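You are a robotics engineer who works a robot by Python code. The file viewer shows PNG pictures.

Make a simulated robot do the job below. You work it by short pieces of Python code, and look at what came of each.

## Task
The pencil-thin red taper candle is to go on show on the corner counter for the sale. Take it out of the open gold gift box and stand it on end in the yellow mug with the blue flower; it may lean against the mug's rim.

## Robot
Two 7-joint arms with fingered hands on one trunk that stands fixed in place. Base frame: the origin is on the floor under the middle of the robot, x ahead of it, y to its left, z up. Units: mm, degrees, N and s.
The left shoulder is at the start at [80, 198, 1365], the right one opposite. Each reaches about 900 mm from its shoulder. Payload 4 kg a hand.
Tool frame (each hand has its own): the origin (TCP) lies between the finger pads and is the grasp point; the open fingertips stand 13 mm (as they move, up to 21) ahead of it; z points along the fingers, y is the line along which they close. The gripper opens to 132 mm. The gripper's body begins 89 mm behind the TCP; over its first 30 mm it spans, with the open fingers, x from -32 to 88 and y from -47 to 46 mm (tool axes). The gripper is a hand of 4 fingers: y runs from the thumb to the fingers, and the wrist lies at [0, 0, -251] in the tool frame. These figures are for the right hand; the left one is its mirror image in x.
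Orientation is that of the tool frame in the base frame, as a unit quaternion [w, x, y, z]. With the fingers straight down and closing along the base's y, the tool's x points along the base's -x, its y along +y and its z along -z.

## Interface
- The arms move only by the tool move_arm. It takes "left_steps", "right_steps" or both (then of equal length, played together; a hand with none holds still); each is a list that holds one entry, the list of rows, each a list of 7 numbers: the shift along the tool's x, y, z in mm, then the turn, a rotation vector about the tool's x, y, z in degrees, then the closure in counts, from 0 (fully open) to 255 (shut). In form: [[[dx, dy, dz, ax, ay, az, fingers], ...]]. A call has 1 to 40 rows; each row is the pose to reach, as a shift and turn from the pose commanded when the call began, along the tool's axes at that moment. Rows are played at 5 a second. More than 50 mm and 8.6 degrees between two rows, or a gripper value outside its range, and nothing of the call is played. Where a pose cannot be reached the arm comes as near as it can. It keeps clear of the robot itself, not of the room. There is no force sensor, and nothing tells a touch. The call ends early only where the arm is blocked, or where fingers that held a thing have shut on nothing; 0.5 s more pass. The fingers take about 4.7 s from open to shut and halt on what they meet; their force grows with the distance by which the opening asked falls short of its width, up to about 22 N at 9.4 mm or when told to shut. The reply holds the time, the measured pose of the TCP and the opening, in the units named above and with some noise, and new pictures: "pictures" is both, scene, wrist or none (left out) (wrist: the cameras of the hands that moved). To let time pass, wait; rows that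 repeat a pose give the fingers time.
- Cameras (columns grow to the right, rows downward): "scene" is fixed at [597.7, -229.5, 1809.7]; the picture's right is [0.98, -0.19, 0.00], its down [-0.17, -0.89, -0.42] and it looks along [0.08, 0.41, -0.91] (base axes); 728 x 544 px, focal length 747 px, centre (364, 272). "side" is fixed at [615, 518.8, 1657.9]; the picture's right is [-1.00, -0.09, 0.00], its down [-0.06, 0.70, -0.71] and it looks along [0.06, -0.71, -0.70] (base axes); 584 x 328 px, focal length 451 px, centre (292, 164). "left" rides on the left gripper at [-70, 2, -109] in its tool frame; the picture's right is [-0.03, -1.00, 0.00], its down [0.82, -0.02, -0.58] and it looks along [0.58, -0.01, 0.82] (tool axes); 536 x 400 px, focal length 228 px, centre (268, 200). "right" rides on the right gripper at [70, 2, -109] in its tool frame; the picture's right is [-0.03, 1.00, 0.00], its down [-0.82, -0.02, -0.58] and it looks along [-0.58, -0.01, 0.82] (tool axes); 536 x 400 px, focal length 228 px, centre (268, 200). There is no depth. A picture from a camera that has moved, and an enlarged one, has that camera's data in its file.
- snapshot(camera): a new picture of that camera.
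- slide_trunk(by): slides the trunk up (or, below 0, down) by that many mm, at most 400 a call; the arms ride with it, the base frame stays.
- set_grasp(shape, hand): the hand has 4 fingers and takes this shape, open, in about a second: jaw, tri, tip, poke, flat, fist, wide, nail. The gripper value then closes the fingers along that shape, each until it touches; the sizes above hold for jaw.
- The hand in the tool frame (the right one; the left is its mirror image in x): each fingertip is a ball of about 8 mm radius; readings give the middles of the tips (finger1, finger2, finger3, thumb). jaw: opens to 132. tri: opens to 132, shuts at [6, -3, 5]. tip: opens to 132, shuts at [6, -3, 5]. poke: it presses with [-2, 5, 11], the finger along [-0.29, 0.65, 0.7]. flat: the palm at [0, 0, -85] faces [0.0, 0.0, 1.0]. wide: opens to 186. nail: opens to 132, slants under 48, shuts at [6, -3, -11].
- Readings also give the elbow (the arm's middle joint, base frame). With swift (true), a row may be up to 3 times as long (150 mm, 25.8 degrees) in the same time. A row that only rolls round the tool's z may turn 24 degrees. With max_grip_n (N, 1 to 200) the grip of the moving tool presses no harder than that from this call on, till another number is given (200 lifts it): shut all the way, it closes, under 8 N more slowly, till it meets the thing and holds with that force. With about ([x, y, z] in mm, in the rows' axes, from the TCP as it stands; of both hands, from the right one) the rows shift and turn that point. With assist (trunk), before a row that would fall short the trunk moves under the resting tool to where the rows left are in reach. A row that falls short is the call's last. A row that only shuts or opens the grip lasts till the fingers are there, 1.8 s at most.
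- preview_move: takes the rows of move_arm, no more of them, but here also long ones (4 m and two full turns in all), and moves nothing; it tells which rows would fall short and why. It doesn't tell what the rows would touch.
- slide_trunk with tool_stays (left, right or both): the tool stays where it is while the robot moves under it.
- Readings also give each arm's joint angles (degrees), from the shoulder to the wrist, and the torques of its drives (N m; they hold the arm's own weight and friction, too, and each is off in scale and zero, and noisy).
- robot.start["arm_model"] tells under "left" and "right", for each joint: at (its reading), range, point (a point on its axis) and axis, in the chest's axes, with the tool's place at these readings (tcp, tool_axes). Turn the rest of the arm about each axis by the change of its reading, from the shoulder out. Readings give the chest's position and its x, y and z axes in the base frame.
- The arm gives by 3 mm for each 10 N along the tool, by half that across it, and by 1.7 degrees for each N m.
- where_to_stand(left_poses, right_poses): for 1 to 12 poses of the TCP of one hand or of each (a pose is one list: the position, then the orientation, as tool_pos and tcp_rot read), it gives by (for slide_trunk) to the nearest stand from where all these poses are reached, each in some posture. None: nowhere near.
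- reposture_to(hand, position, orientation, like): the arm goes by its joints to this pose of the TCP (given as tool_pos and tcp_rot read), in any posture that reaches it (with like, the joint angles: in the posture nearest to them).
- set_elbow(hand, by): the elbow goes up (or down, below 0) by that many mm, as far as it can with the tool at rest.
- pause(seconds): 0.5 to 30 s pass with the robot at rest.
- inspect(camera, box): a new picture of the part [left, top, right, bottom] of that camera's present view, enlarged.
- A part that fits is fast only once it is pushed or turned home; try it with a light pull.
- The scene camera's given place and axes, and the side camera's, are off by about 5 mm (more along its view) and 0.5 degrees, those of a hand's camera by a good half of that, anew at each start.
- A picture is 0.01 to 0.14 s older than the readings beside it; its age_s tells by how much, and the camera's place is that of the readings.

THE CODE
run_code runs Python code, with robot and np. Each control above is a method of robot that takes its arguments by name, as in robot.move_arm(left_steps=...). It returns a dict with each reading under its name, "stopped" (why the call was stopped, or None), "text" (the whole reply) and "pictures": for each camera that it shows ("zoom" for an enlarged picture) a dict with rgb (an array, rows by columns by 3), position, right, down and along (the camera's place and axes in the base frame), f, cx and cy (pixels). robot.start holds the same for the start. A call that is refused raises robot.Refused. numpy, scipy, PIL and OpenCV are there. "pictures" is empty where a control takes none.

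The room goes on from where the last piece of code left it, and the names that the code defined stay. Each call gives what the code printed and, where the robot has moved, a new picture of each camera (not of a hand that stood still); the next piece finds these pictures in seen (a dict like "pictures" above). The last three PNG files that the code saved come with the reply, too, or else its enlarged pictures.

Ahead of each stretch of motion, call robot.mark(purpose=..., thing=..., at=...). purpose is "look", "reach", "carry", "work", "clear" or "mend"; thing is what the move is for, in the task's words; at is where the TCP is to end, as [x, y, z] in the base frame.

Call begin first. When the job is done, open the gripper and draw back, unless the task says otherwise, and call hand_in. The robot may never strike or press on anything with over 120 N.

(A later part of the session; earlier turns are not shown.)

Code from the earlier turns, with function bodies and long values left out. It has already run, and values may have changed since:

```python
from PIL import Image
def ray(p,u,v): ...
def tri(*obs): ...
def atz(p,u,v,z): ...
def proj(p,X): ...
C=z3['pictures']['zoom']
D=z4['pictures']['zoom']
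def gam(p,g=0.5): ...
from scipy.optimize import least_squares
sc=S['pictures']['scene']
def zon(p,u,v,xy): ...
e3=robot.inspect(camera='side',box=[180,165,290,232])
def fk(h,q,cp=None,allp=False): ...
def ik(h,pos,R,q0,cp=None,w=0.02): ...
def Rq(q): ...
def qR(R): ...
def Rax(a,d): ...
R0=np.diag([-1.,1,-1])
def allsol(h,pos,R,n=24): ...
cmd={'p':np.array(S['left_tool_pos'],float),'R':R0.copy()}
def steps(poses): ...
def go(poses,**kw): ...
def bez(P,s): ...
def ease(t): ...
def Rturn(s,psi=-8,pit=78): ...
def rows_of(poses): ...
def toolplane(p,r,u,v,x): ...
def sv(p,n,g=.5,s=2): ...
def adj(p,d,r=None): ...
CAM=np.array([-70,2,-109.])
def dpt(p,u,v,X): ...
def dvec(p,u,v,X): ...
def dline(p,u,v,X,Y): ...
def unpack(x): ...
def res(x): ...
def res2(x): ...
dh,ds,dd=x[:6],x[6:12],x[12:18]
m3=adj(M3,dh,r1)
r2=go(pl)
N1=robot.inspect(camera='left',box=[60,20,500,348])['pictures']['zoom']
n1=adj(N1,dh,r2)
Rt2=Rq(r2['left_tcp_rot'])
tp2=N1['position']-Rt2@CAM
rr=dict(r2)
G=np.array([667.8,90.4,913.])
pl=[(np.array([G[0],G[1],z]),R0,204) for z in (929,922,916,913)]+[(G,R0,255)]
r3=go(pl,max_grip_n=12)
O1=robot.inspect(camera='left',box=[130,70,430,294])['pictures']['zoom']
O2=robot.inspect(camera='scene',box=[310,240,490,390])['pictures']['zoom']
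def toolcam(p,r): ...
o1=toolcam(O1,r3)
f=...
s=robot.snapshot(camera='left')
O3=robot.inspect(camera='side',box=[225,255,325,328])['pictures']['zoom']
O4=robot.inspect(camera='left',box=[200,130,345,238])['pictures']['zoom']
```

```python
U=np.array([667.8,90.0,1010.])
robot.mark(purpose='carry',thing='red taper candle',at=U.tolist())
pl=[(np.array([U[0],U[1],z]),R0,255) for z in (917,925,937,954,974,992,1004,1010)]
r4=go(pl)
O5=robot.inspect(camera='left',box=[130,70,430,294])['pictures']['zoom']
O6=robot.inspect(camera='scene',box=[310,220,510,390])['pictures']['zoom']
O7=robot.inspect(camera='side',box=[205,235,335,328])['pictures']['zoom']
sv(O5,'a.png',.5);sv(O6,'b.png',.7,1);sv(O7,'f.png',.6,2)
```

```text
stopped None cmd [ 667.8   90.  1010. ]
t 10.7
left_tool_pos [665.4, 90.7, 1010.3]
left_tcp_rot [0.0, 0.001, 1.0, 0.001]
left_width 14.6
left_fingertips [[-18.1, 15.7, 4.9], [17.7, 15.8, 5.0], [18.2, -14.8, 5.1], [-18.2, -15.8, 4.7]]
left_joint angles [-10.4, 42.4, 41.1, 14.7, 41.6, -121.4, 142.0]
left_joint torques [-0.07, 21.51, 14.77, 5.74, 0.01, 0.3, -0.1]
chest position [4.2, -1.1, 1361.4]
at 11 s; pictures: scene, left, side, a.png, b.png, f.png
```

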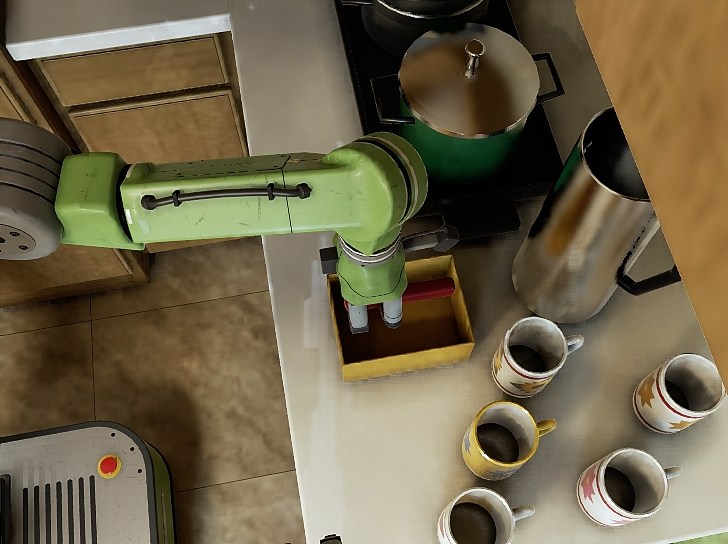

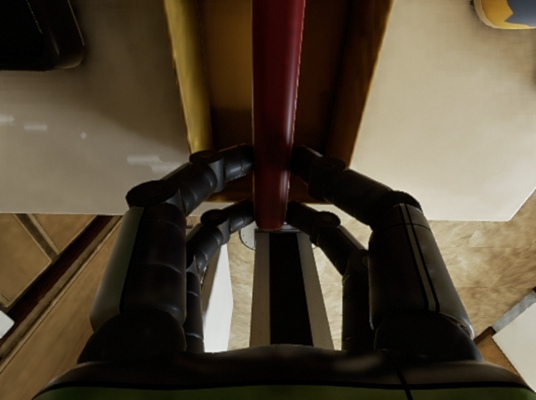

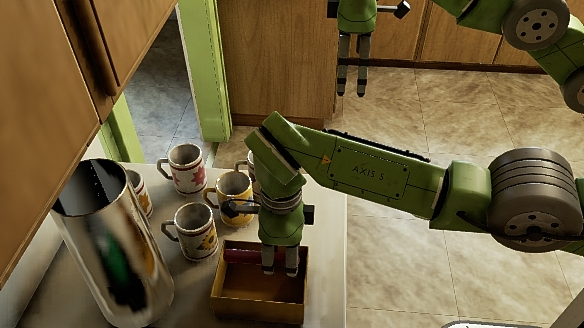

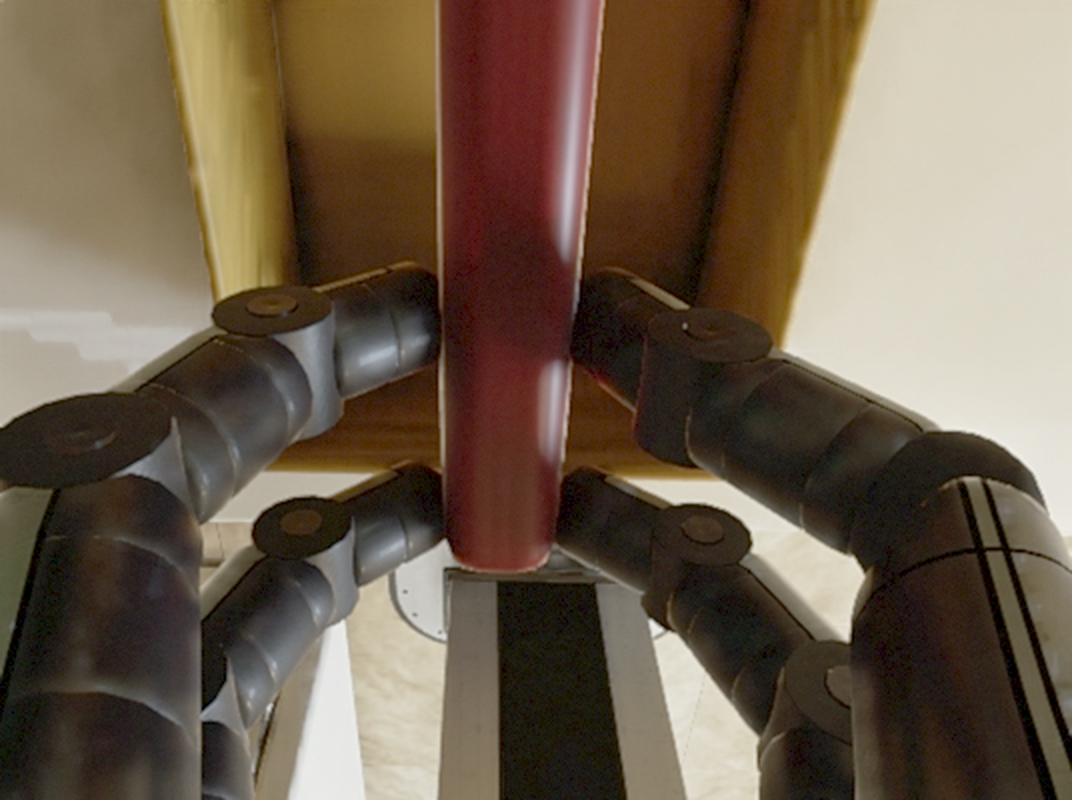

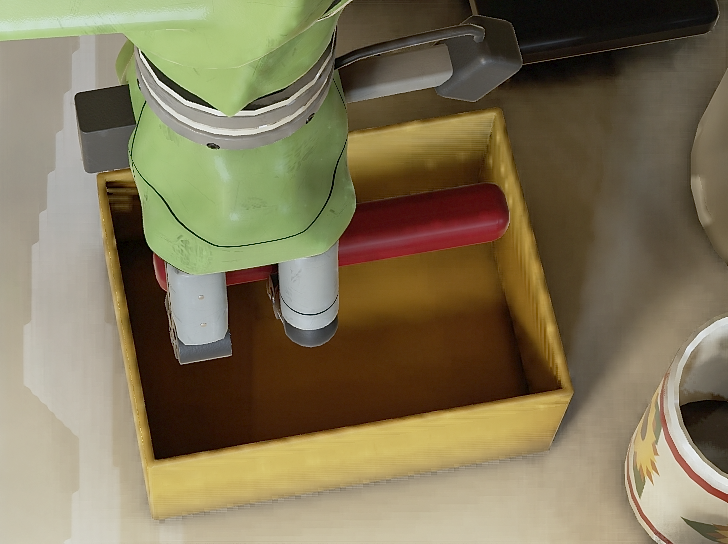

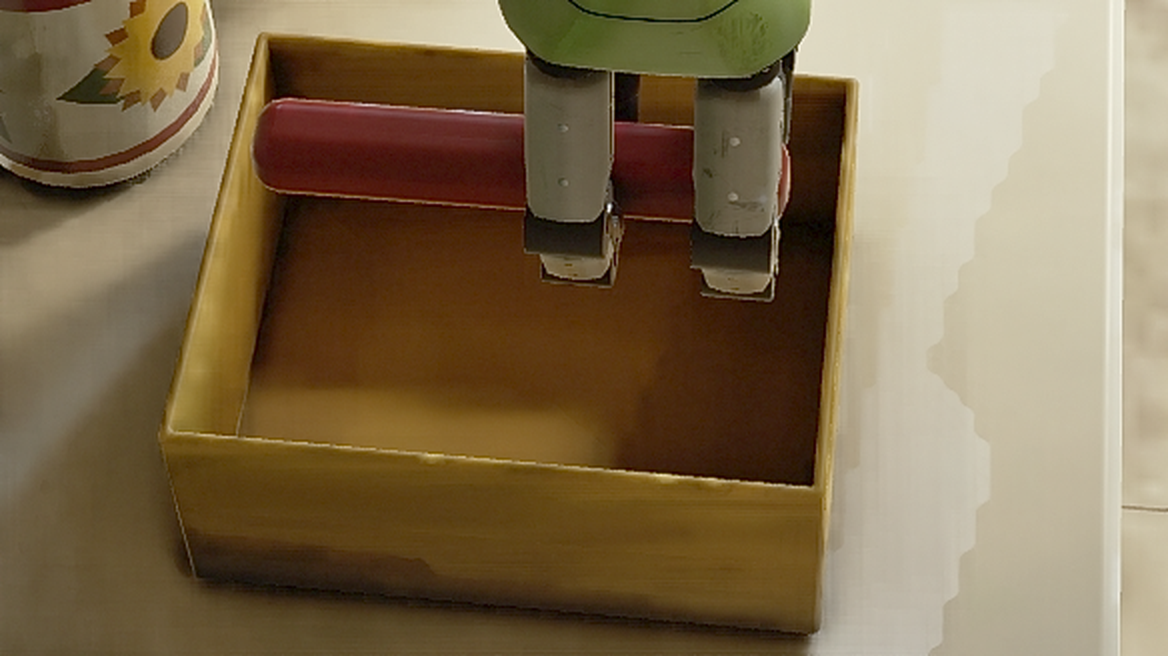

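```python
Rt4=Rq(r4['left_tcp_rot']);tp4=O5['position']-Rt4@CAM
e,_=tri((adj(O6,ds),510,211),(adj(O7,dd),251/2,143/2));print('free end',e,_,'tool',Rt4.T@(e-tp4),tp4)
# mug rim circle fit
Cc=adj(C,ds);E3=adj(e3['pictures']['zoom'],dd)
outC=[(231,225),(243,165),(283,124),(345,110),(405,127),(451,170),(470,232),(455,292),(407,338),(352,350),(293,333),(249,287)]
outE=[(197,100),(205,70),(240,40),(295,29),(345,42),(373,82),(358,122),(320,146),(275,155),(225,141)]
def f(a): return [np.linalg.norm((lambda o,d:o+d*(a[2]-o[2])/d[2])(*ray(p,u,v))[:2]-a[:2])-a[3] for p,L in ((Cc,outC),(E3,outE)) for u,v in L]
mg=least_squares(f,[787,-86,994,36]);print('rim',mg.x.round(1),np.abs(mg.fun).max())
pts=[(245,205),(270,195),(300,191),(335,201),(365,222),(387,253),(396,290),(392,328)]
for z in (895,900,905,910):
    P=np.array([atz(Cc,*uv,z)[:2] for uv in pts]);print(z,np.linalg.norm(P-mg.x[:2],axis=1).round(1))
def fingerpts(op):
    t=op/2+8;J=np.array([[-18,t,5],[-18,31.5+(t-15.5)*.8,-10],[-18,44+(t-15.5)*.47,-42],[-18,31,-85]]);out=[]
    for a,b,r_ in zip(J,J[1:],(8.5,9.3,10)):
        out+=[np.r_[a+(b-a)*s,r_] for s in np.linspace(0,1,12)]
    return np.array(out)
for al in (0,5,8,12,16,20):
    R=Rturn(1,0,90-al);best=None
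    for dx in np.arange(-30,30,1.):
        for dz in np.arange(5,35,.5):
            t=np.array([dx,0,dz]);end=t+R@[-104,0,4];ax=R[:,0]
            atrim=end+ax*(-end[2])/ax[2]
            if abs(end[0])>18 or abs(atrim[0])>18: break
            ok=True
            for op in (15,22,30):
                Fp=fingerpts(op);W=t+Fp[:,:3]@R.T;rho=np.hypot(W[:,0],W[:,1])
                d=np.hypot(np.maximum(np.abs(rho-34.2)-1.9,0),np.maximum(W[:,2],0))-Fp[:,3]
                ok&=d.min()>1.5
            if ok:
                if best is None or end[2]<best[2]: best=(dx,dz,round(end[2],1),round(end[0],1),round(atrim[0],1))
                break
    print(al,best)
```

```text
free end [ 772.4   90.9 1002.3] [0.0, 0.0] tool [-105.4013634     1.23660273    8.0986366 ] [ 666.99635801   89.85800728 1010.39635801]
rim [787.3 -85.9 994.1  36. ] 1.2841913220863859
895 [32.4 32.7 33.8 33.9 34.2 34.2 33.8 33.8]
900 [31.8 31.8 32.5 32.5 32.7 32.9 32.8 33.2]
905 [31.3 30.9 31.4 31.  31.2 31.5 31.8 32.6]
910 [30.8 30.  30.1 29.6 29.7 30.2 30.8 32.1]
0 (np.float64(-21.0), np.float64(28.0), np.float64(-76.0), np.float64(-17.0), np.float64(-17.0))
5 (np.float64(-12.0), np.float64(28.0), np.float64(-76.0), np.float64(-17.1), np.float64(-10.4))
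8 (np.float64(13.0), np.float64(27.5), np.float64(-76.0), np.float64(2.5), np.float64(13.2))
12 (np.float64(0.0), np.float64(27.0), np.float64(-75.6), np.float64(-17.7), np.float64(-1.6))
16 (np.float64(7.0), np.float64(26.5), np.float64(-74.6), np.float64(-17.8), np.float64(3.6))
20 (np.float64(14.0), np.float64(27.0), np.float64(-72.1), np.float64(-17.8), np.float64(8.4))
at 11 s; pictures: none, as the robot has not moved
```

```python
Dd=adj(D,dd);sca=adj(sc,ds)
hC=[(137,520),(152,472),(195,434),(250,423),(305,437),(351,478),(378,530)]
hD=[(357,60),(396,34),(435,62),(396,89)]
def f(a): return [np.linalg.norm((lambda o,d:o+d*(a[2]-o[2])/d[2])(*ray(p,u,v))[:2]-a[:2])-a[3] for p,L in ((Cc,hC),(Dd,hD)) for u,v in L]
hm=least_squares(f,[736,-166,996,36]);print('heart rim',hm.x.round(1),np.abs(hm.fun).max())
MUG=mg.x[:3];END=np.array([-105,0.7,6.])
def carry(psi,al=8,N=30):
    R1=Rturn(1,psi,90-al)
    top=MUG+[0,0,22]-R1@END
    P=[cmd['p'],[668,80,1095],[750,-60,1135],top]
    v=np.minimum(1,np.minimum((np.arange(N)+.7)/5,(N-np.arange(N)-.3)/5));s=np.cumsum(v)/v.sum()
    return [(bez(P,k),Rturn(k,psi,90-al),255) for k in s],R1
for psi in (-12,-18):
    pl,R1=carry(psi)
    fin=MUG+[0,0,-76]-R1@END
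    print(psi,steps(pl),fin.round(1),robot.preview_move(left_steps=[rows_of(pl+[(fin,R1,255)])])['text'])
    q=np.array(r4['left_joint angles'])
    for p,R,g in pl[2::3]+[((fin+pl[-1][0])/2,R1,255),(fin,R1,255)]:
        q,e=ik('left',p,R,q);print(p.round(0),q.round(0),round(e,1),'wrist',(p-251*R[:,2]).round(0),'end',(p+R@END).round(0),'cam',(p+R@[-88,0,-109]).round(0))
    for sy in (-1,1):
        kn=fin+R1@[-18,sy*48,-42];print('knuckle',kn.round(1),np.linalg.norm(kn[:2]-hm.x[:2])-hm.x[3])
```

```text
heart rim [ 736.6 -171.8  993.6   36.2] 1.8063994588602625
-12 (np.float64(12.1), np.float64(8.22)) [ 796.   -87.1 1022.9] every row is in reach
left fingertips at the last pose, as now bent (base frame): [[793.0, -103.0, 1004.0], [798.0, -105.0, 1040.0], [805.0, -74.0, 1040.0], [800.0, -73.0, 1004.0]]
[ 668.   88. 1020.] [ -11.   39.   43.   19.   41. -121.  134.] 0.0 wrist [ 654.   91. 1271.] end [ 773.   75. 1020.] cam [ 749.   78. 1134.]
[ 673.   78. 1044.] [ -11.   29.   50.   31.   42. -121.  115.] 0.0 wrist [ 622.   89. 1290.] end [ 765.   30. 1059.] cam [ 727.   42. 1168.]
[ 683.   59. 1068.] [ -13.   23.   51.   43.   39. -117.   91.] 0.0 wrist [ 592.   79. 1301.] end [ 746.  -21. 1093.] cam [ 695.    1. 1194.]
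[ 697.   35. 1087.] [ -16.   20.   48.   52.   33. -108.   66.] 0.0 wrist [ 570.   62. 1302.] end [ 724.  -64. 1109.] cam [ 661.  -36. 1202.]
[ 715.    8. 1103.] [-18.  19.  44.  59.  25. -97.  41.] 0.0 wrist [ 554.   42. 1292.] end [ 705.  -97. 1106.] cam [ 633.  -64. 1191.]
[ 734.  -20. 1114.] [-21.  19.  40.  62.  17. -84.  16.] 0.0 wrist [ 544.   20. 1273.] end [ 699. -116. 1087.] cam [ 618.  -82. 1163.]
[ 754.  -47. 1121.] [-23.  20.  34.  63.   7. -68.  -9.] 0.0 wrist [ 541.   -1. 1245.] end [ 710. -121. 1061.] cam [ 620.  -88. 1126.]
[ 774.  -69. 1124.] [-25.  22.  29.  61.  -5. -51. -31.] 0.0 wrist [ 543.  -20. 1209.] end [ 738. -112. 1035.] cam [ 639.  -82. 1088.]
[ 790.  -83. 1122.] [-26.  25.  23.  58. -20. -35. -45.] 0.0 wrist [ 549.  -32. 1171.] end [ 773.  -95. 1019.] cam [ 667.  -69. 1058.]
[ 796.  -87. 1121.] [-26.  27.  19.  57. -28. -29. -48.] 0.0 wrist [ 553.  -35. 1156.] end [ 787.  -86. 1016.] cam [ 678.  -62. 1049.]
[ 796.  -87. 1072.] [-26.  30.  11.  55. -42. -23. -36.] 0.0 wrist [ 553.  -35. 1107.] end [787. -86. 967.] cam [ 678.  -62. 1000.]
[ 796.  -87. 1023.] [-26.  36.  -2.  52. -67. -17. -13.] 0.0 wrist [ 553.  -35. 1058.] end [787. -86. 918.] cam [678. -62. 951.]
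knuckle [ 762.8  -30.9 1010.9] 107.02085778202094
knuckle [ 742.8 -124.8 1010.9] 11.114635532841596
-18 (np.float64(12.1), np.float64(8.44)) [ 795.8  -88.  1022.9] every row is in reach
left fingertips at the last pose, as now bent (base frame): [[792.0, -104.0, 1004.0], [796.0, -106.0, 1040.0], [806.0, -76.0, 1040.0], [801.0, -75.0, 1004.0]]
[ 668.   88. 1020.] [ -10.   39.   43.   19.   42. -121.  134.] 0.0 wrist [ 655.   93. 1271.] end [ 772.   74. 1020.] cam [ 749.   78. 1134.]
[ 673.   78. 1044.] [ -11.   29.   50.   31.   43. -121.  114.] 0.0 wrist [ 623.   94. 1290.] end [ 764.   28. 1060.] cam [ 727.   43. 1169.]
[ 683.   59. 1068.] [ -12.   23.   50.   43.   41. -117.   90.] 0.0 wrist [ 595.   88. 1301.] end [ 744.  -22. 1094.] cam [ 694.    4. 1196.]
[ 697.   35. 1087.] [ -14.   20.   48.   53.   37. -109.   64.] 0.0 wrist [ 573.   75. 1302.] end [ 719.  -65. 1112.] cam [ 659.  -30. 1205.]
[ 715.    8. 1103.] [-16.  19.  44.  60.  31. -97.  37.] 0.0 wrist [ 558.   59. 1292.] end [ 699.  -96. 1109.] cam [ 630.  -56. 1194.]
[ 734.  -20. 1114.] [-19.  19.  39.  64.  23. -83.  10.] 0.0 wrist [ 549.   40. 1273.] end [ 692. -114. 1090.] cam [ 614.  -71. 1166.]
[ 754.  -47. 1121.] [-21.  20.  33.  65.  15. -68. -16.] 0.0 wrist [ 547.   21. 1245.] end [ 703. -118. 1063.] cam [ 617.  -76. 1128.]
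[ 774.  -69. 1124.] [-23.  22.  27.  64.   7. -50. -42.] 0.0 wrist [ 549.    4. 1209.] end [ 734. -110. 1035.] cam [ 638.  -70. 1088.]
[ 790.  -84. 1122.] [-23.  24.  21.  61.  -3. -32. -62.] 0.0 wrist [ 556.   -8. 1171.] end [ 772.  -94. 1019.] cam [ 668.  -57. 1058.]
[ 796.  -88. 1121.] [-24.  26.  19.  59.  -9. -26. -69.] 0.0 wrist [ 559.  -11. 1156.] end [ 787.  -86. 1016.] cam [ 681.  -51. 1049.]
[ 796.  -88. 1072.] [-24.  28.  12.  56. -18. -17. -63.] 0.0 wrist [ 559.  -11. 1107.] end [787. -86. 967.] cam [ 681.  -51. 1000.]
[ 796.  -88. 1023.] [-24.  36.  -3.  55. -43.  -9. -42.] 0.1 wrist [ 559.  -11. 1058.] end [787. -86. 918.] cam [681. -51. 951.]
knuckle [ 768.7  -28.7 1010.9] 110.42002500580783
knuckle [ 739.  -120.  1010.9] 15.61970879365488
at 11 s; pictures: scene, side
```

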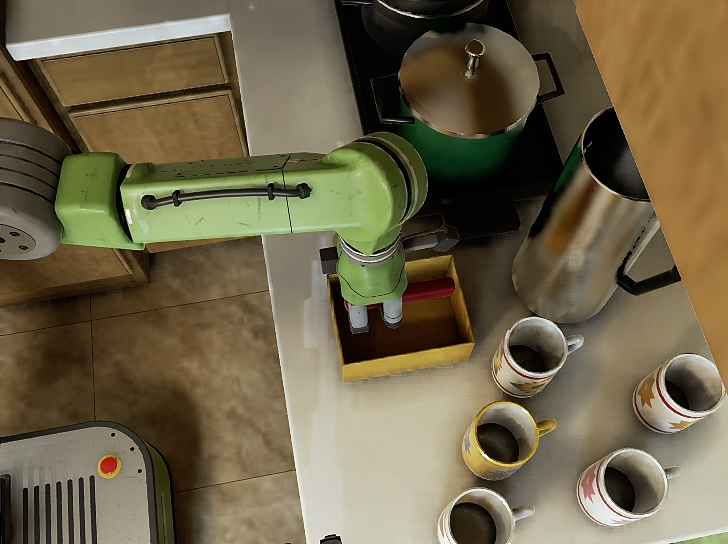

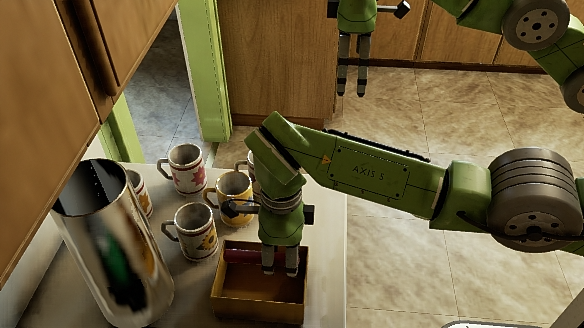

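```python
pl,R1=carry(-12)
robot.mark(purpose='carry',thing='red taper candle',at=pl[-1][0].round(1).tolist())
r5=go(pl)
Q1=robot.inspect(camera='scene',box=[420,350,620,500])['pictures']['zoom']
Q2=robot.inspect(camera='side',box=[150,115,330,235])['pictures']['zoom']
Q3=robot.snapshot(camera='left')['pictures']['left']
sv(Q1,'a.png',.8,1);sv(Q2,'b.png',.7,2);sv(Q3,'f.png',.7,2)
```

```text
stopped None cmd [ 796.   -87.1 1120.9]
t 17.3
left_tool_pos [793.0, -87.6, 1121.6]
left_tcp_rot [0.069, 0.751, -0.078, 0.652]
left_width 14.5
left_fingertips [[-18.1, 15.7, 4.9], [17.7, 15.8, 5.0], [18.2, -14.8, 5.1], [-18.2, -15.8, 4.7]]
left_joint angles [-26.5, 25.0, 21.2, 58.0, -26.1, -30.4, -49.2]
left_joint torques [0.11, 18.31, 15.09, 7.08, -0.16, 0.85, -0.24]
chest position [4.6, -0.8, 1360.2]
at 17 s; pictures: scene, left, side, a.png, b.png, f.png
```

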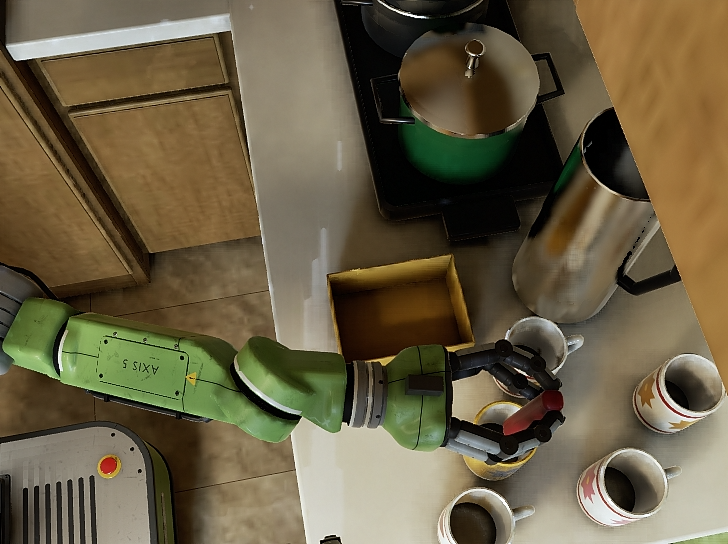

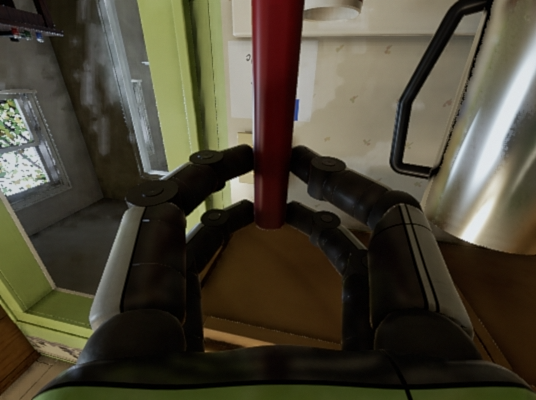

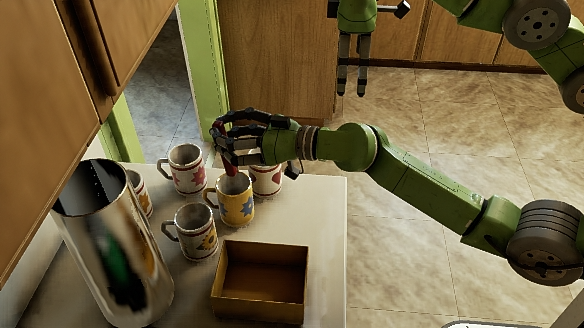

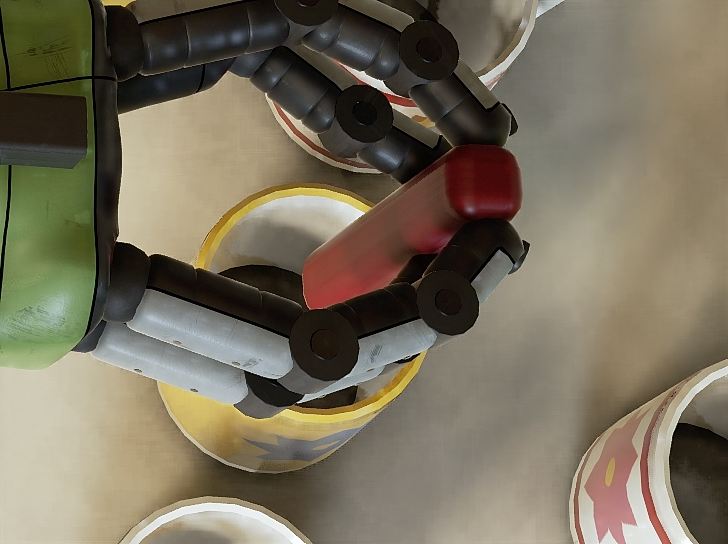

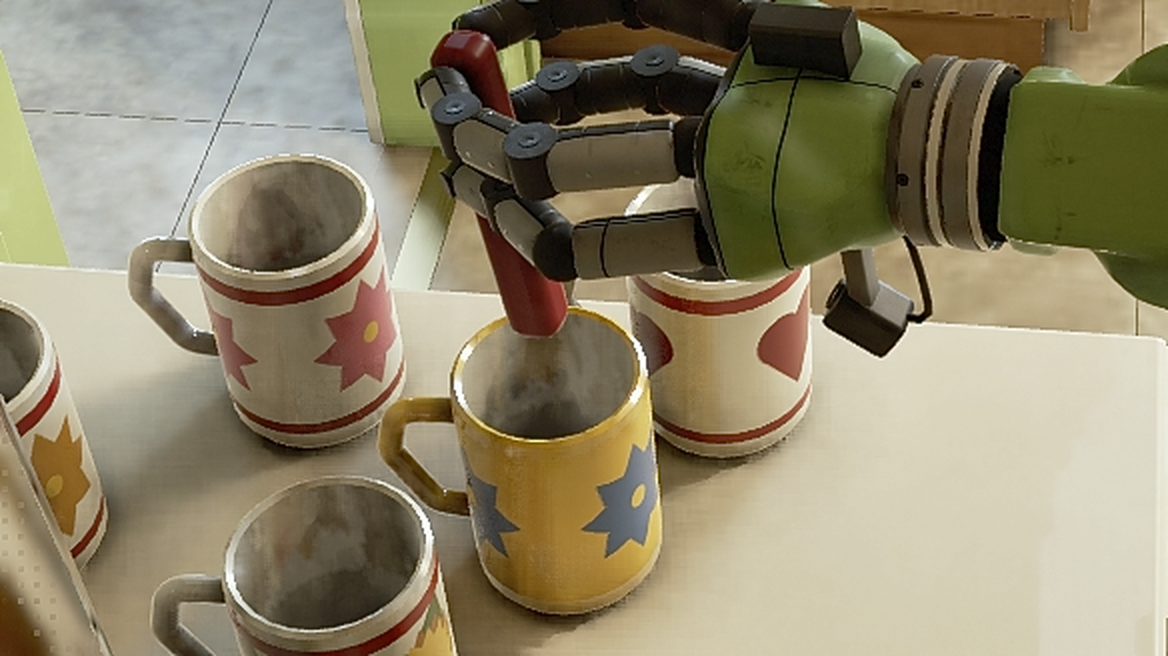

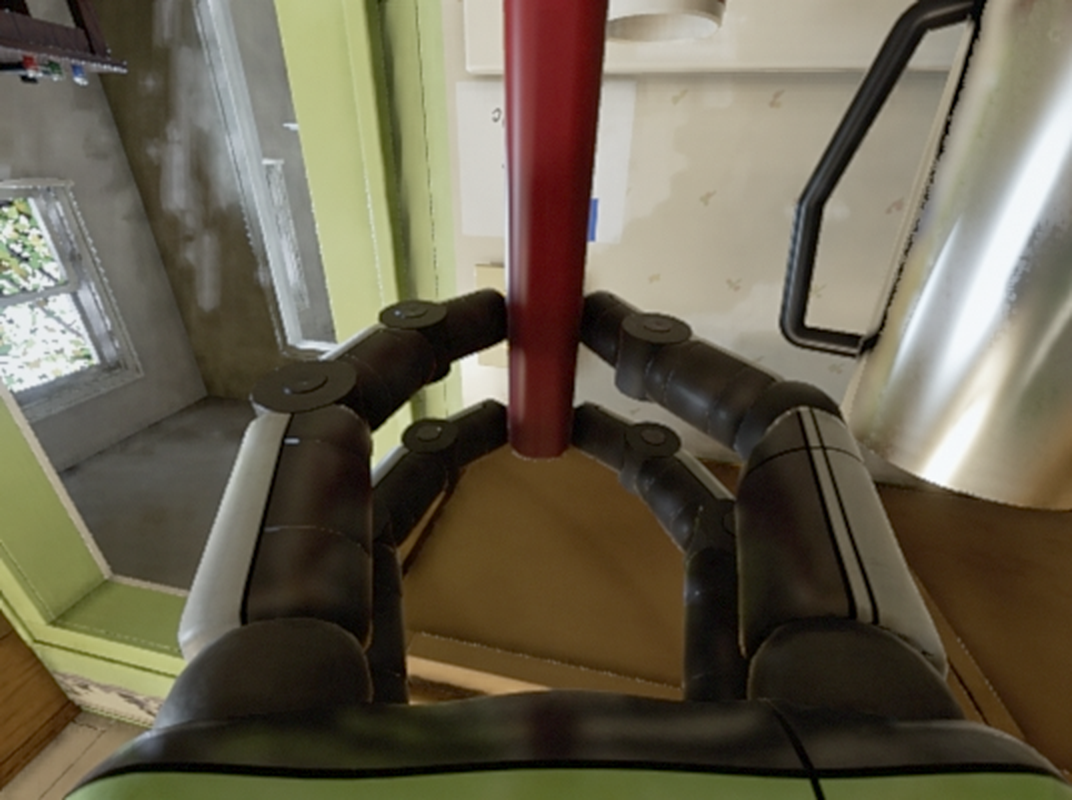

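```python
q1,q2=adj(Q1,ds),adj(Q2,dd);Rt5=Rq(r5['left_tcp_rot']);tp5=Q3['position']-Rt5@CAM;print(tp5)
for n,a,b in [('DIP+',(428,48),(457,107)),('DIP-',(447,300),(558,74)),('PIP-',(325,343),(654,60)),('top',(490,181),(460,40))]:
    X,e=tri((q1,*a),(q2,b[0]/2,b[1]/2));print(n,X,e,(Rt5.T@(X-tp5)).round(1))
Eb=tp5+Rt5@END;print('end',Eb,proj(q1,Eb),proj(q2,Eb)*2)
print('rim',proj(q2,MUG)*2)
```

```text
[ 795.32108505  -87.13034652 1121.91962898]
DIP+ [ 797.2  -56.1 1148.8] [0.6, 0.6] [ 26.  -30.7  -8.3]
DIP- [ 785.2 -114.1 1117.3] [7.9, 7.9] [-5.2 28.5 -3.6]
PIP- [ 751.7 -119.4 1121. ] [7.0, 7.0] [ -6.   40.6 -35.5]
top [ 803.7  -91.7 1146.6] [0.4, 0.4] [25.7  2.8  5.6]
end [ 786.54162368  -86.19328166 1017.11727706] [322.50246178 284.6790351 ] [543.21068003 329.69912076]
rim [546.64286468 373.41848958]
at 17 s; pictures: none, as the robot has not moved
```

```python
Fn=np.array([796.0,-87.1,1026.])
robot.mark(purpose='carry',thing='red taper candle',at=Fn.tolist())
N=11;p0=cmd['p'].copy()
pl=[(p0+(Fn-p0)*ease((i+1)/N),R1,255) for i in range(N)]
pv=robot.preview_move(left_steps=[rows_of(pl)])['text'];print(pv)
if pv.startswith('every'):
    r6=go(pl)
    V1=robot.inspect(camera='scene',box=[420,350,620,500])['pictures']['zoom']
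    V2=robot.inspect(camera='side',box=[180,145,320,235])['pictures']['zoom']
    V3=robot.inspect(camera='left',box=[100,0,450,260])['pictures']['zoom']
    sv(V1,'a.png',.8,1);sv(V2,'b.png',.7,2);sv(V3,'f.png',.7,2)
```

```text
every row is in reach
left fingertips at the last pose, as now bent (base frame): [[794.0, -103.0, 1007.0], [798.0, -105.0, 1043.0], [805.0, -74.0, 1043.0], [800.0, -73.0, 1008.0]]
stopped None cmd [ 796.   -87.1 1026. ]
t 20.2
left_tool_pos [794.4, -88.6, 1025.2]
left_tcp_rot [0.069, 0.751, -0.079, 0.652]
left_width 14.5
left_fingertips [[-18.1, 15.7, 4.9], [17.7, 15.8, 5.0], [18.2, -14.8, 5.1], [-18.2, -15.8, 4.7]]
left_joint angles [-26.4, 33.1, 1.9, 54.3, -58.4, -18.4, -21.1]
left_joint torques [0.19, 18.99, 13.9, 7.04, -0.19, 0.54, -0.2]
chest position [4.7, -0.8, 1360.2]
at 20 s; pictures: scene, left, side, a.png, b.png, f.png
```

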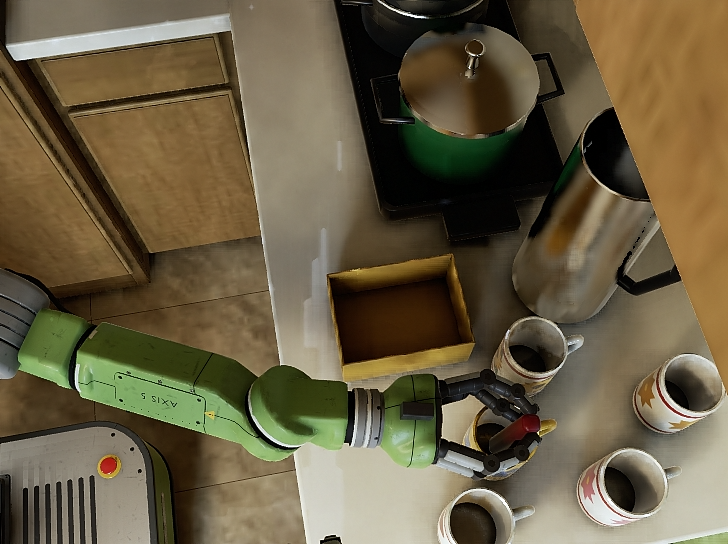

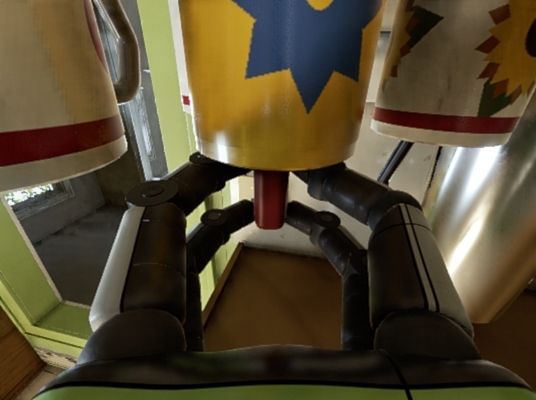

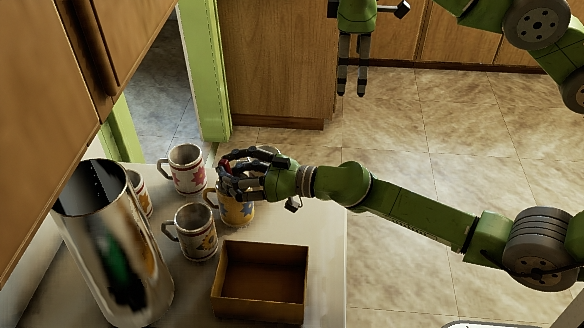

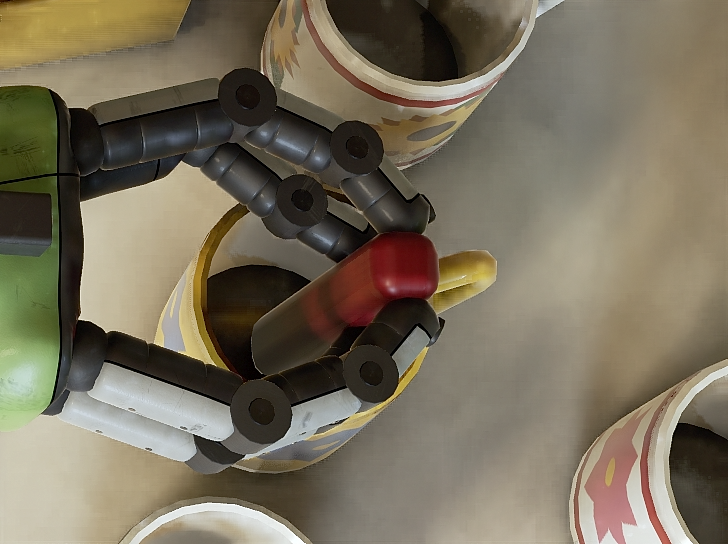

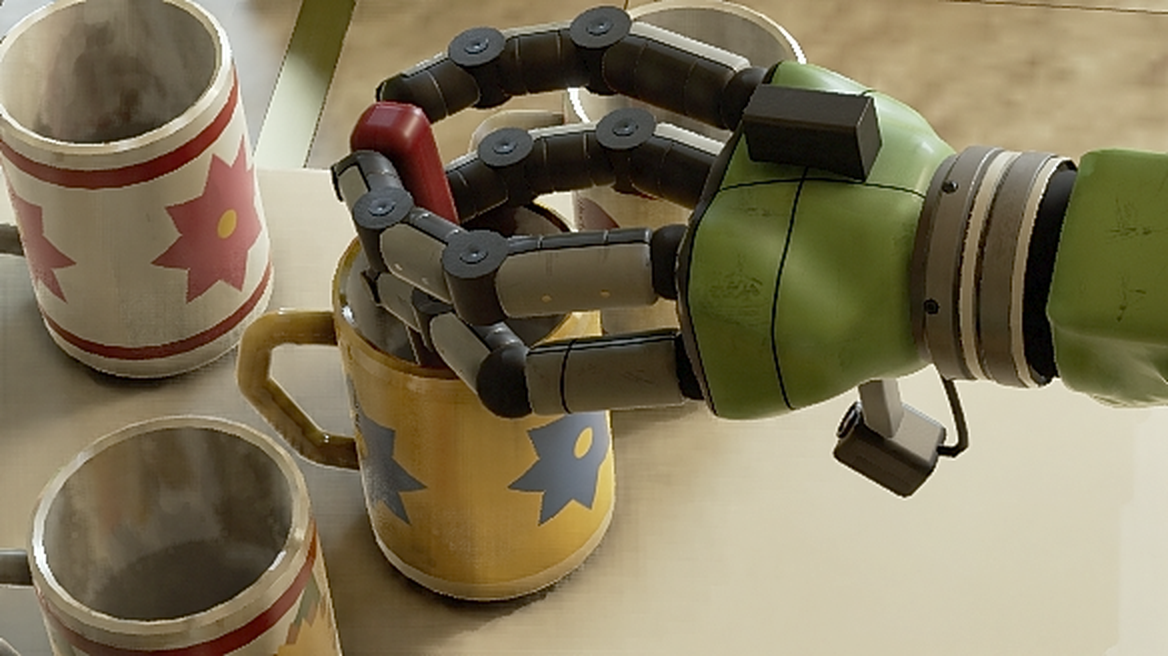

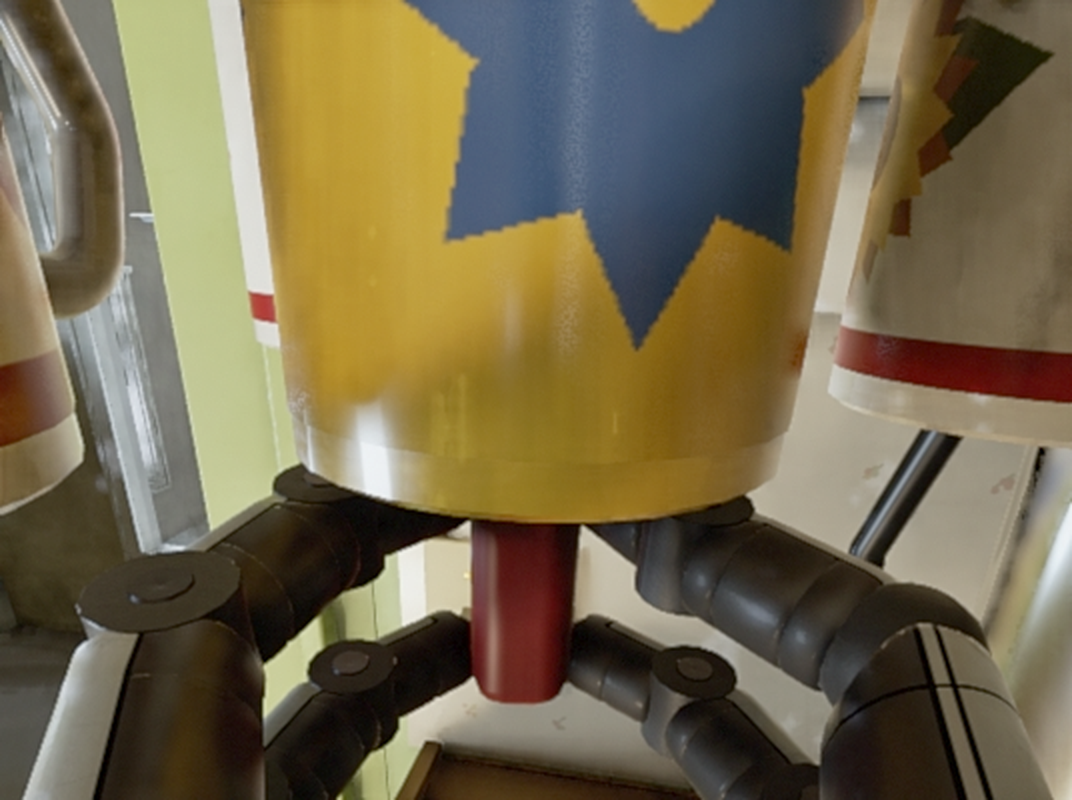

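```python
v1,v2,v3=adj(V1,ds),adj(V2,dd),adj(V3,dh,r6);Rt6=Rq(r6['left_tcp_rot']);tp6=V3['position']-Rt6@CAM;print(tp6)
for n,a,b in [('DIP+',(357,147),(382,208)),('PIP+',(247,96),(474,253)),('DIP-',(370,373),(475,46)),('PIP-',(260,411),(600,26))]:
    X,e=tri((v1,*a),(v2,b[0]/2,b[1]/2));print(n,X,e,(Rt6.T@(X-tp6)).round(1))
def f(a):
    o=[np.linalg.norm((lambda o,d:o+d*(a[2]-o[2])/d[2])(*ray(v3,u/2,v/2))[:2]-a[:2])-35.5 for u,v in [(340,487),(440,515),(530,523),(620,521),(720,505)]]
    o+=[abs(dline(v3,u/2,v/2,np.r_[a[:2],900],np.r_[a[:2],1000]))-36.3 for u,v in [(241,0),(280,330),(867,0),(807,330)]]
    return o
m=least_squares(f,[787,-86,995]);print('rim by hand cam',m.x.round(1),m.fun.round(1))
print('lowest DIP',tp6+Rt6@[-27,30,-1],'tip bottom',(tp6+Rt6@[-18,15,5])[2]-8,'candle foot',tp6+Rt6@END)
```

```text
[ 794.97990895  -86.87440454 1024.80630433]
DIP+ [ 797.8  -55.9 1052.2] [0.5, 0.5] [ 26.6 -30.9  -7.5]
PIP+ [ 769.6  -36.9 1057.8] [0.2, 0.2] [ 27.7 -43.6 -39.5]
DIP- [ 784.6 -118.6 1052.3] [0.3, 0.3] [26.7 33.2 -7.4]
PIP- [ 750.8 -123.9 1057.7] [0.3, 0.3] [ 27.6  45.4 -39.7]
rim by hand cam [788.9 -85.6 996.4] [-0.6  0.3  0.3 -0.1 -0.2  0.1  0.1 -0.3  0.3]
lowest DIP [ 784.04339816 -115.23339213  998.23262271] tip bottom 998.2920223536081 candle foot [786.21642984 -85.78750694 920.00406157]
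at 20 s; pictures: none, as the robot has not moved
```

```python
robot.mark(purpose='clear',thing='red taper candle',at=Fn.tolist())
pl=[(Fn,R1,g) for g in (228,221,214,207,198,188,178)]
r7=go(pl)
V1=robot.inspect(camera='scene',box=[420,350,620,500])['pictures']['zoom']
V2=robot.inspect(camera='side',box=[180,145,320,235])['pictures']['zoom']
sv(V1,'a.png',.8,1);sv(V2,'b.png',.7,2)
```

```text
stopped None cmd [ 796.   -87.1 1026. ]
t 22.8
left_tool_pos [794.4, -88.6, 1025.4]
left_tcp_rot [0.07, 0.751, -0.079, 0.652]
left_width 40.0
left_fingertips [[-18.5, 28.2, 4.7], [17.6, 27.2, 5.3], [18.0, -28.0, 4.6], [-18.4, -27.9, 4.9]]
left_joint angles [-26.4, 33.1, 1.9, 54.3, -58.4, -18.4, -21.2]
left_joint torques [-0.04, 18.51, 14.39, 7.12, -0.29, 0.48, -0.18]
chest position [4.6, -0.8, 1360.2]
at 23 s; pictures: scene, left, side, a.png, b.png
```

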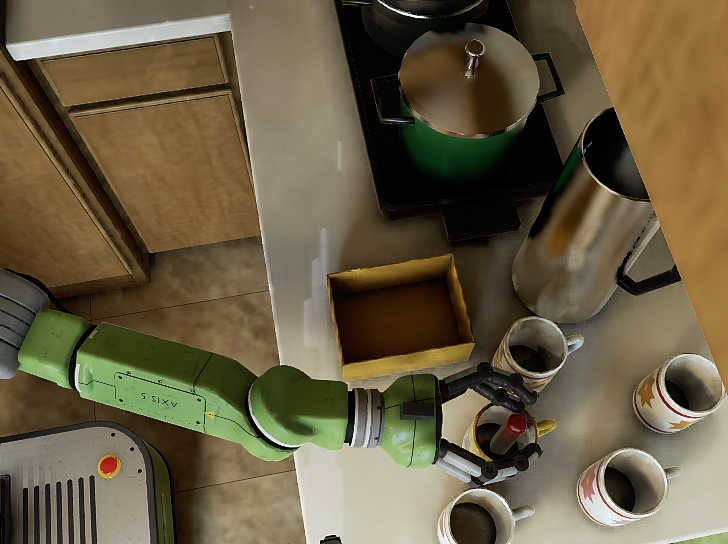

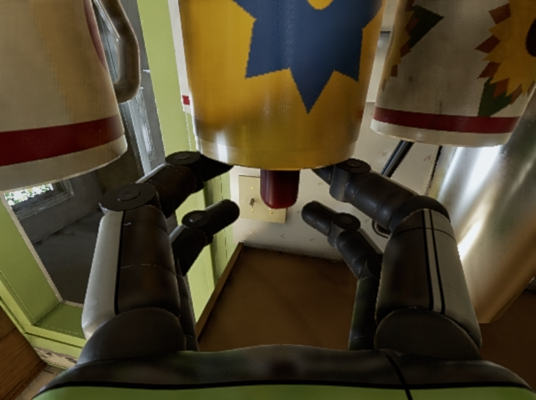

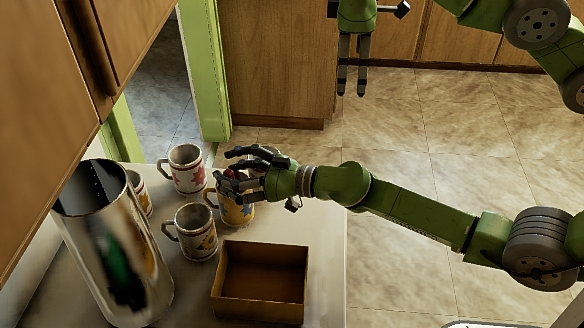

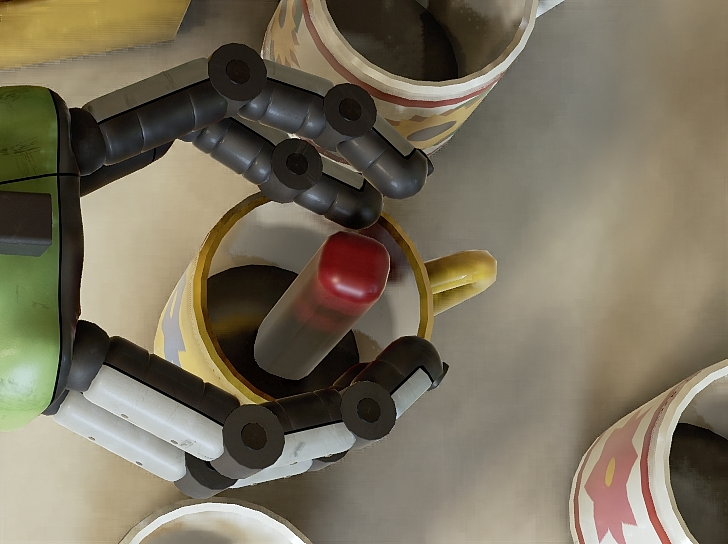

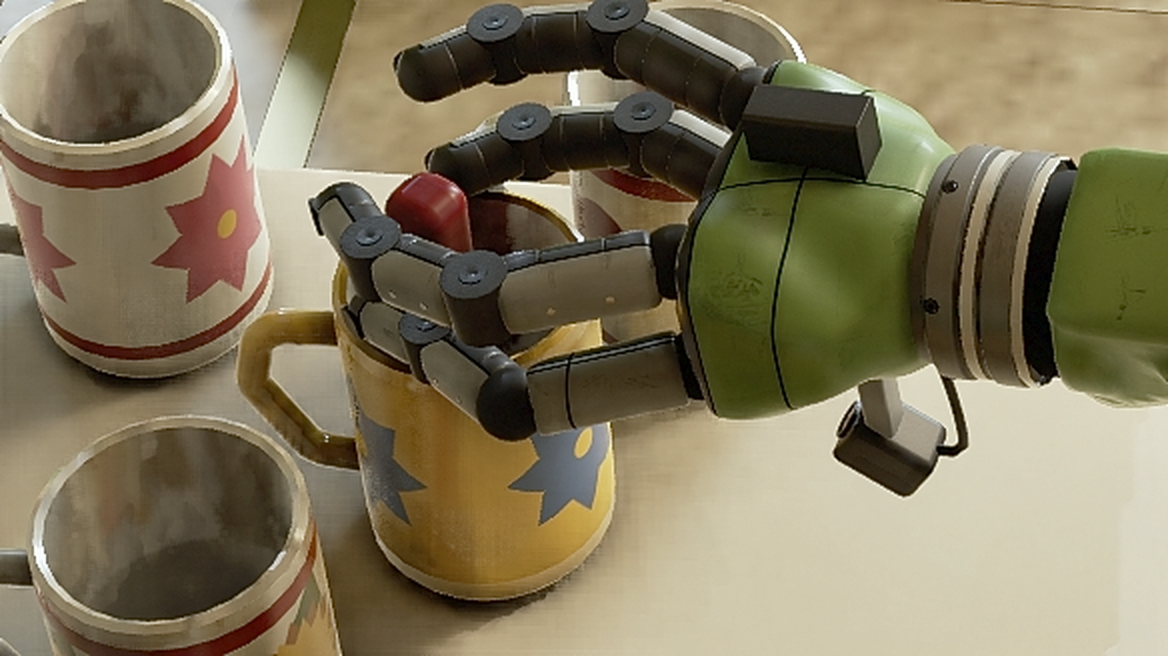

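```python
W=np.array([735,-66,1125.])
robot.mark(purpose='clear',thing='red taper candle',at=W.tolist())
N=12;P=[Fn,Fn+[0,2,55],[780,-80,1110],W]
pl=[(bez(P,ease((i+1)/N)),R1,max(0,178-11*(i+1))) for i in range(N)]
pv=robot.preview_move(left_steps=[rows_of(pl)])['text'];print(pv)
if pv.startswith('every'):
    r8=go(pl)
    W1=robot.inspect(camera='scene',box=[430,370,590,520])['pictures']['zoom']
    W2=robot.inspect(camera='side',box=[180,165,290,232])['pictures']['zoom']
    sv(W1,'a.png',.8,1);sv(W2,'b.png',.7,2)
    now=robot.snapshot(camera='scene')['pictures']['scene']
    Image.fromarray(((now['rgb'].astype(int)+sc['rgb'])//2).astype(np.uint8)).save('f.png')
```

```text
every row is in reach
left fingertips at the last pose, as now bent (base frame): [[730.0, -94.0, 1106.0], [735.0, -94.0, 1142.0], [746.0, -40.0, 1142.0], [742.0, -39.0, 1106.0]]
stopped None cmd [ 735.  -66. 1125.]
t 25.8
left_tool_pos [733.7, -66.5, 1125.6]
left_tcp_rot [0.07, 0.751, -0.079, 0.652]
left_width 107.9
left_fingertips [[-18.2, 60.8, 6.0], [17.8, 62.4, 5.8], [18.6, -61.6, 5.5], [-17.8, -62.3, 4.9]]
left_joint angles [-27.4, 8.8, 30.5, 71.6, -19.5, -37.6, -52.8]
left_joint torques [0.58, 14.99, 13.75, 6.44, -0.36, 0.97, -0.18]
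chest position [4.2, -0.7, 1360.2]
at 26 s; pictures: scene, left, side, a.png, b.png, f.png
```

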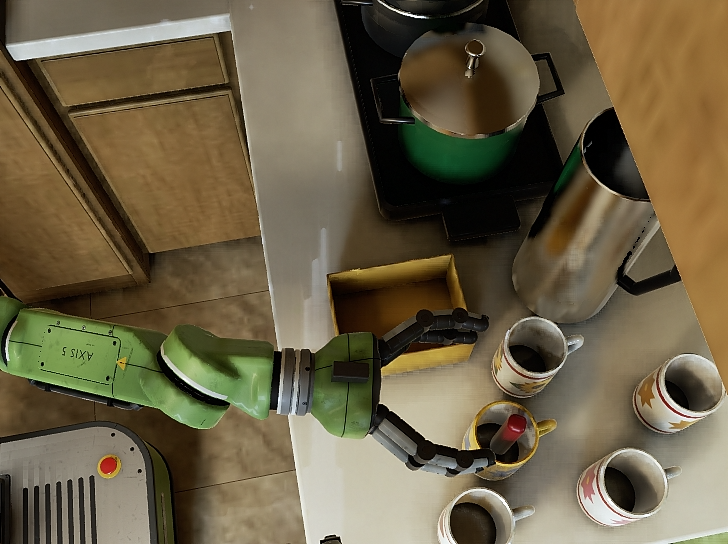

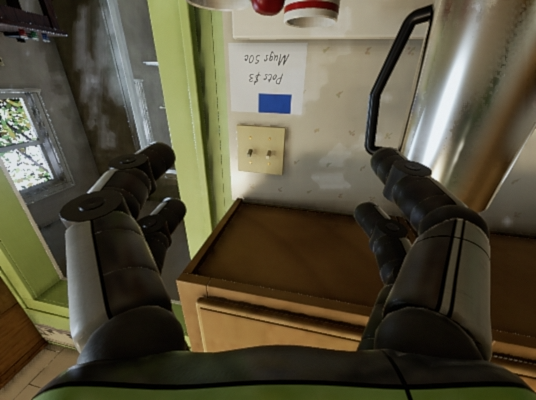

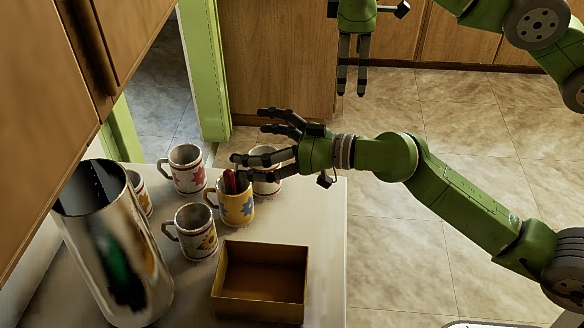

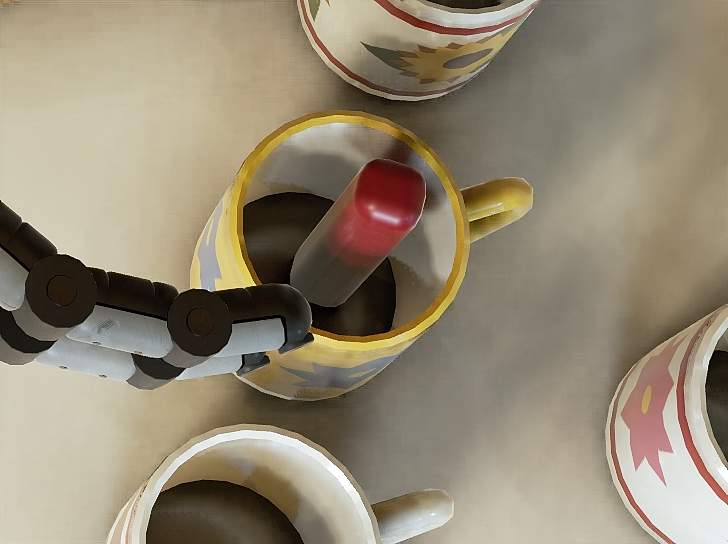

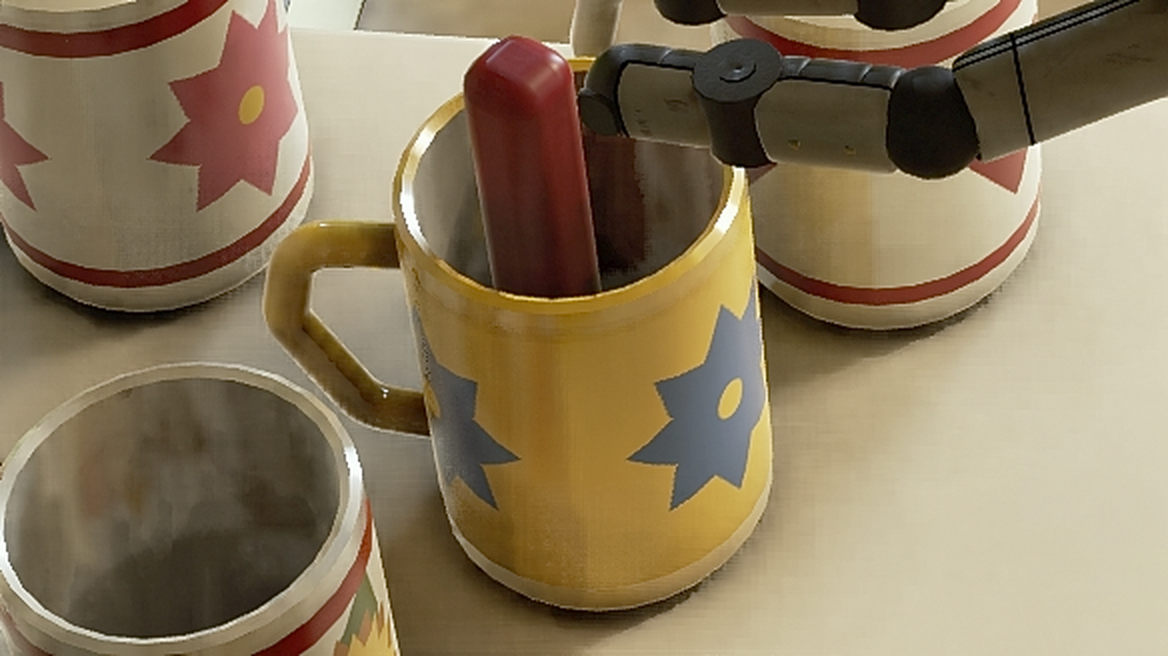

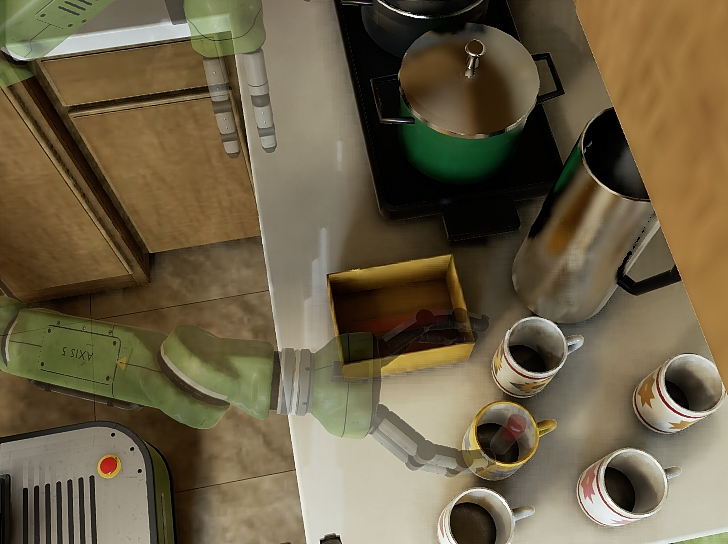

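Request:
hand_in()

```text
Handed in.
```

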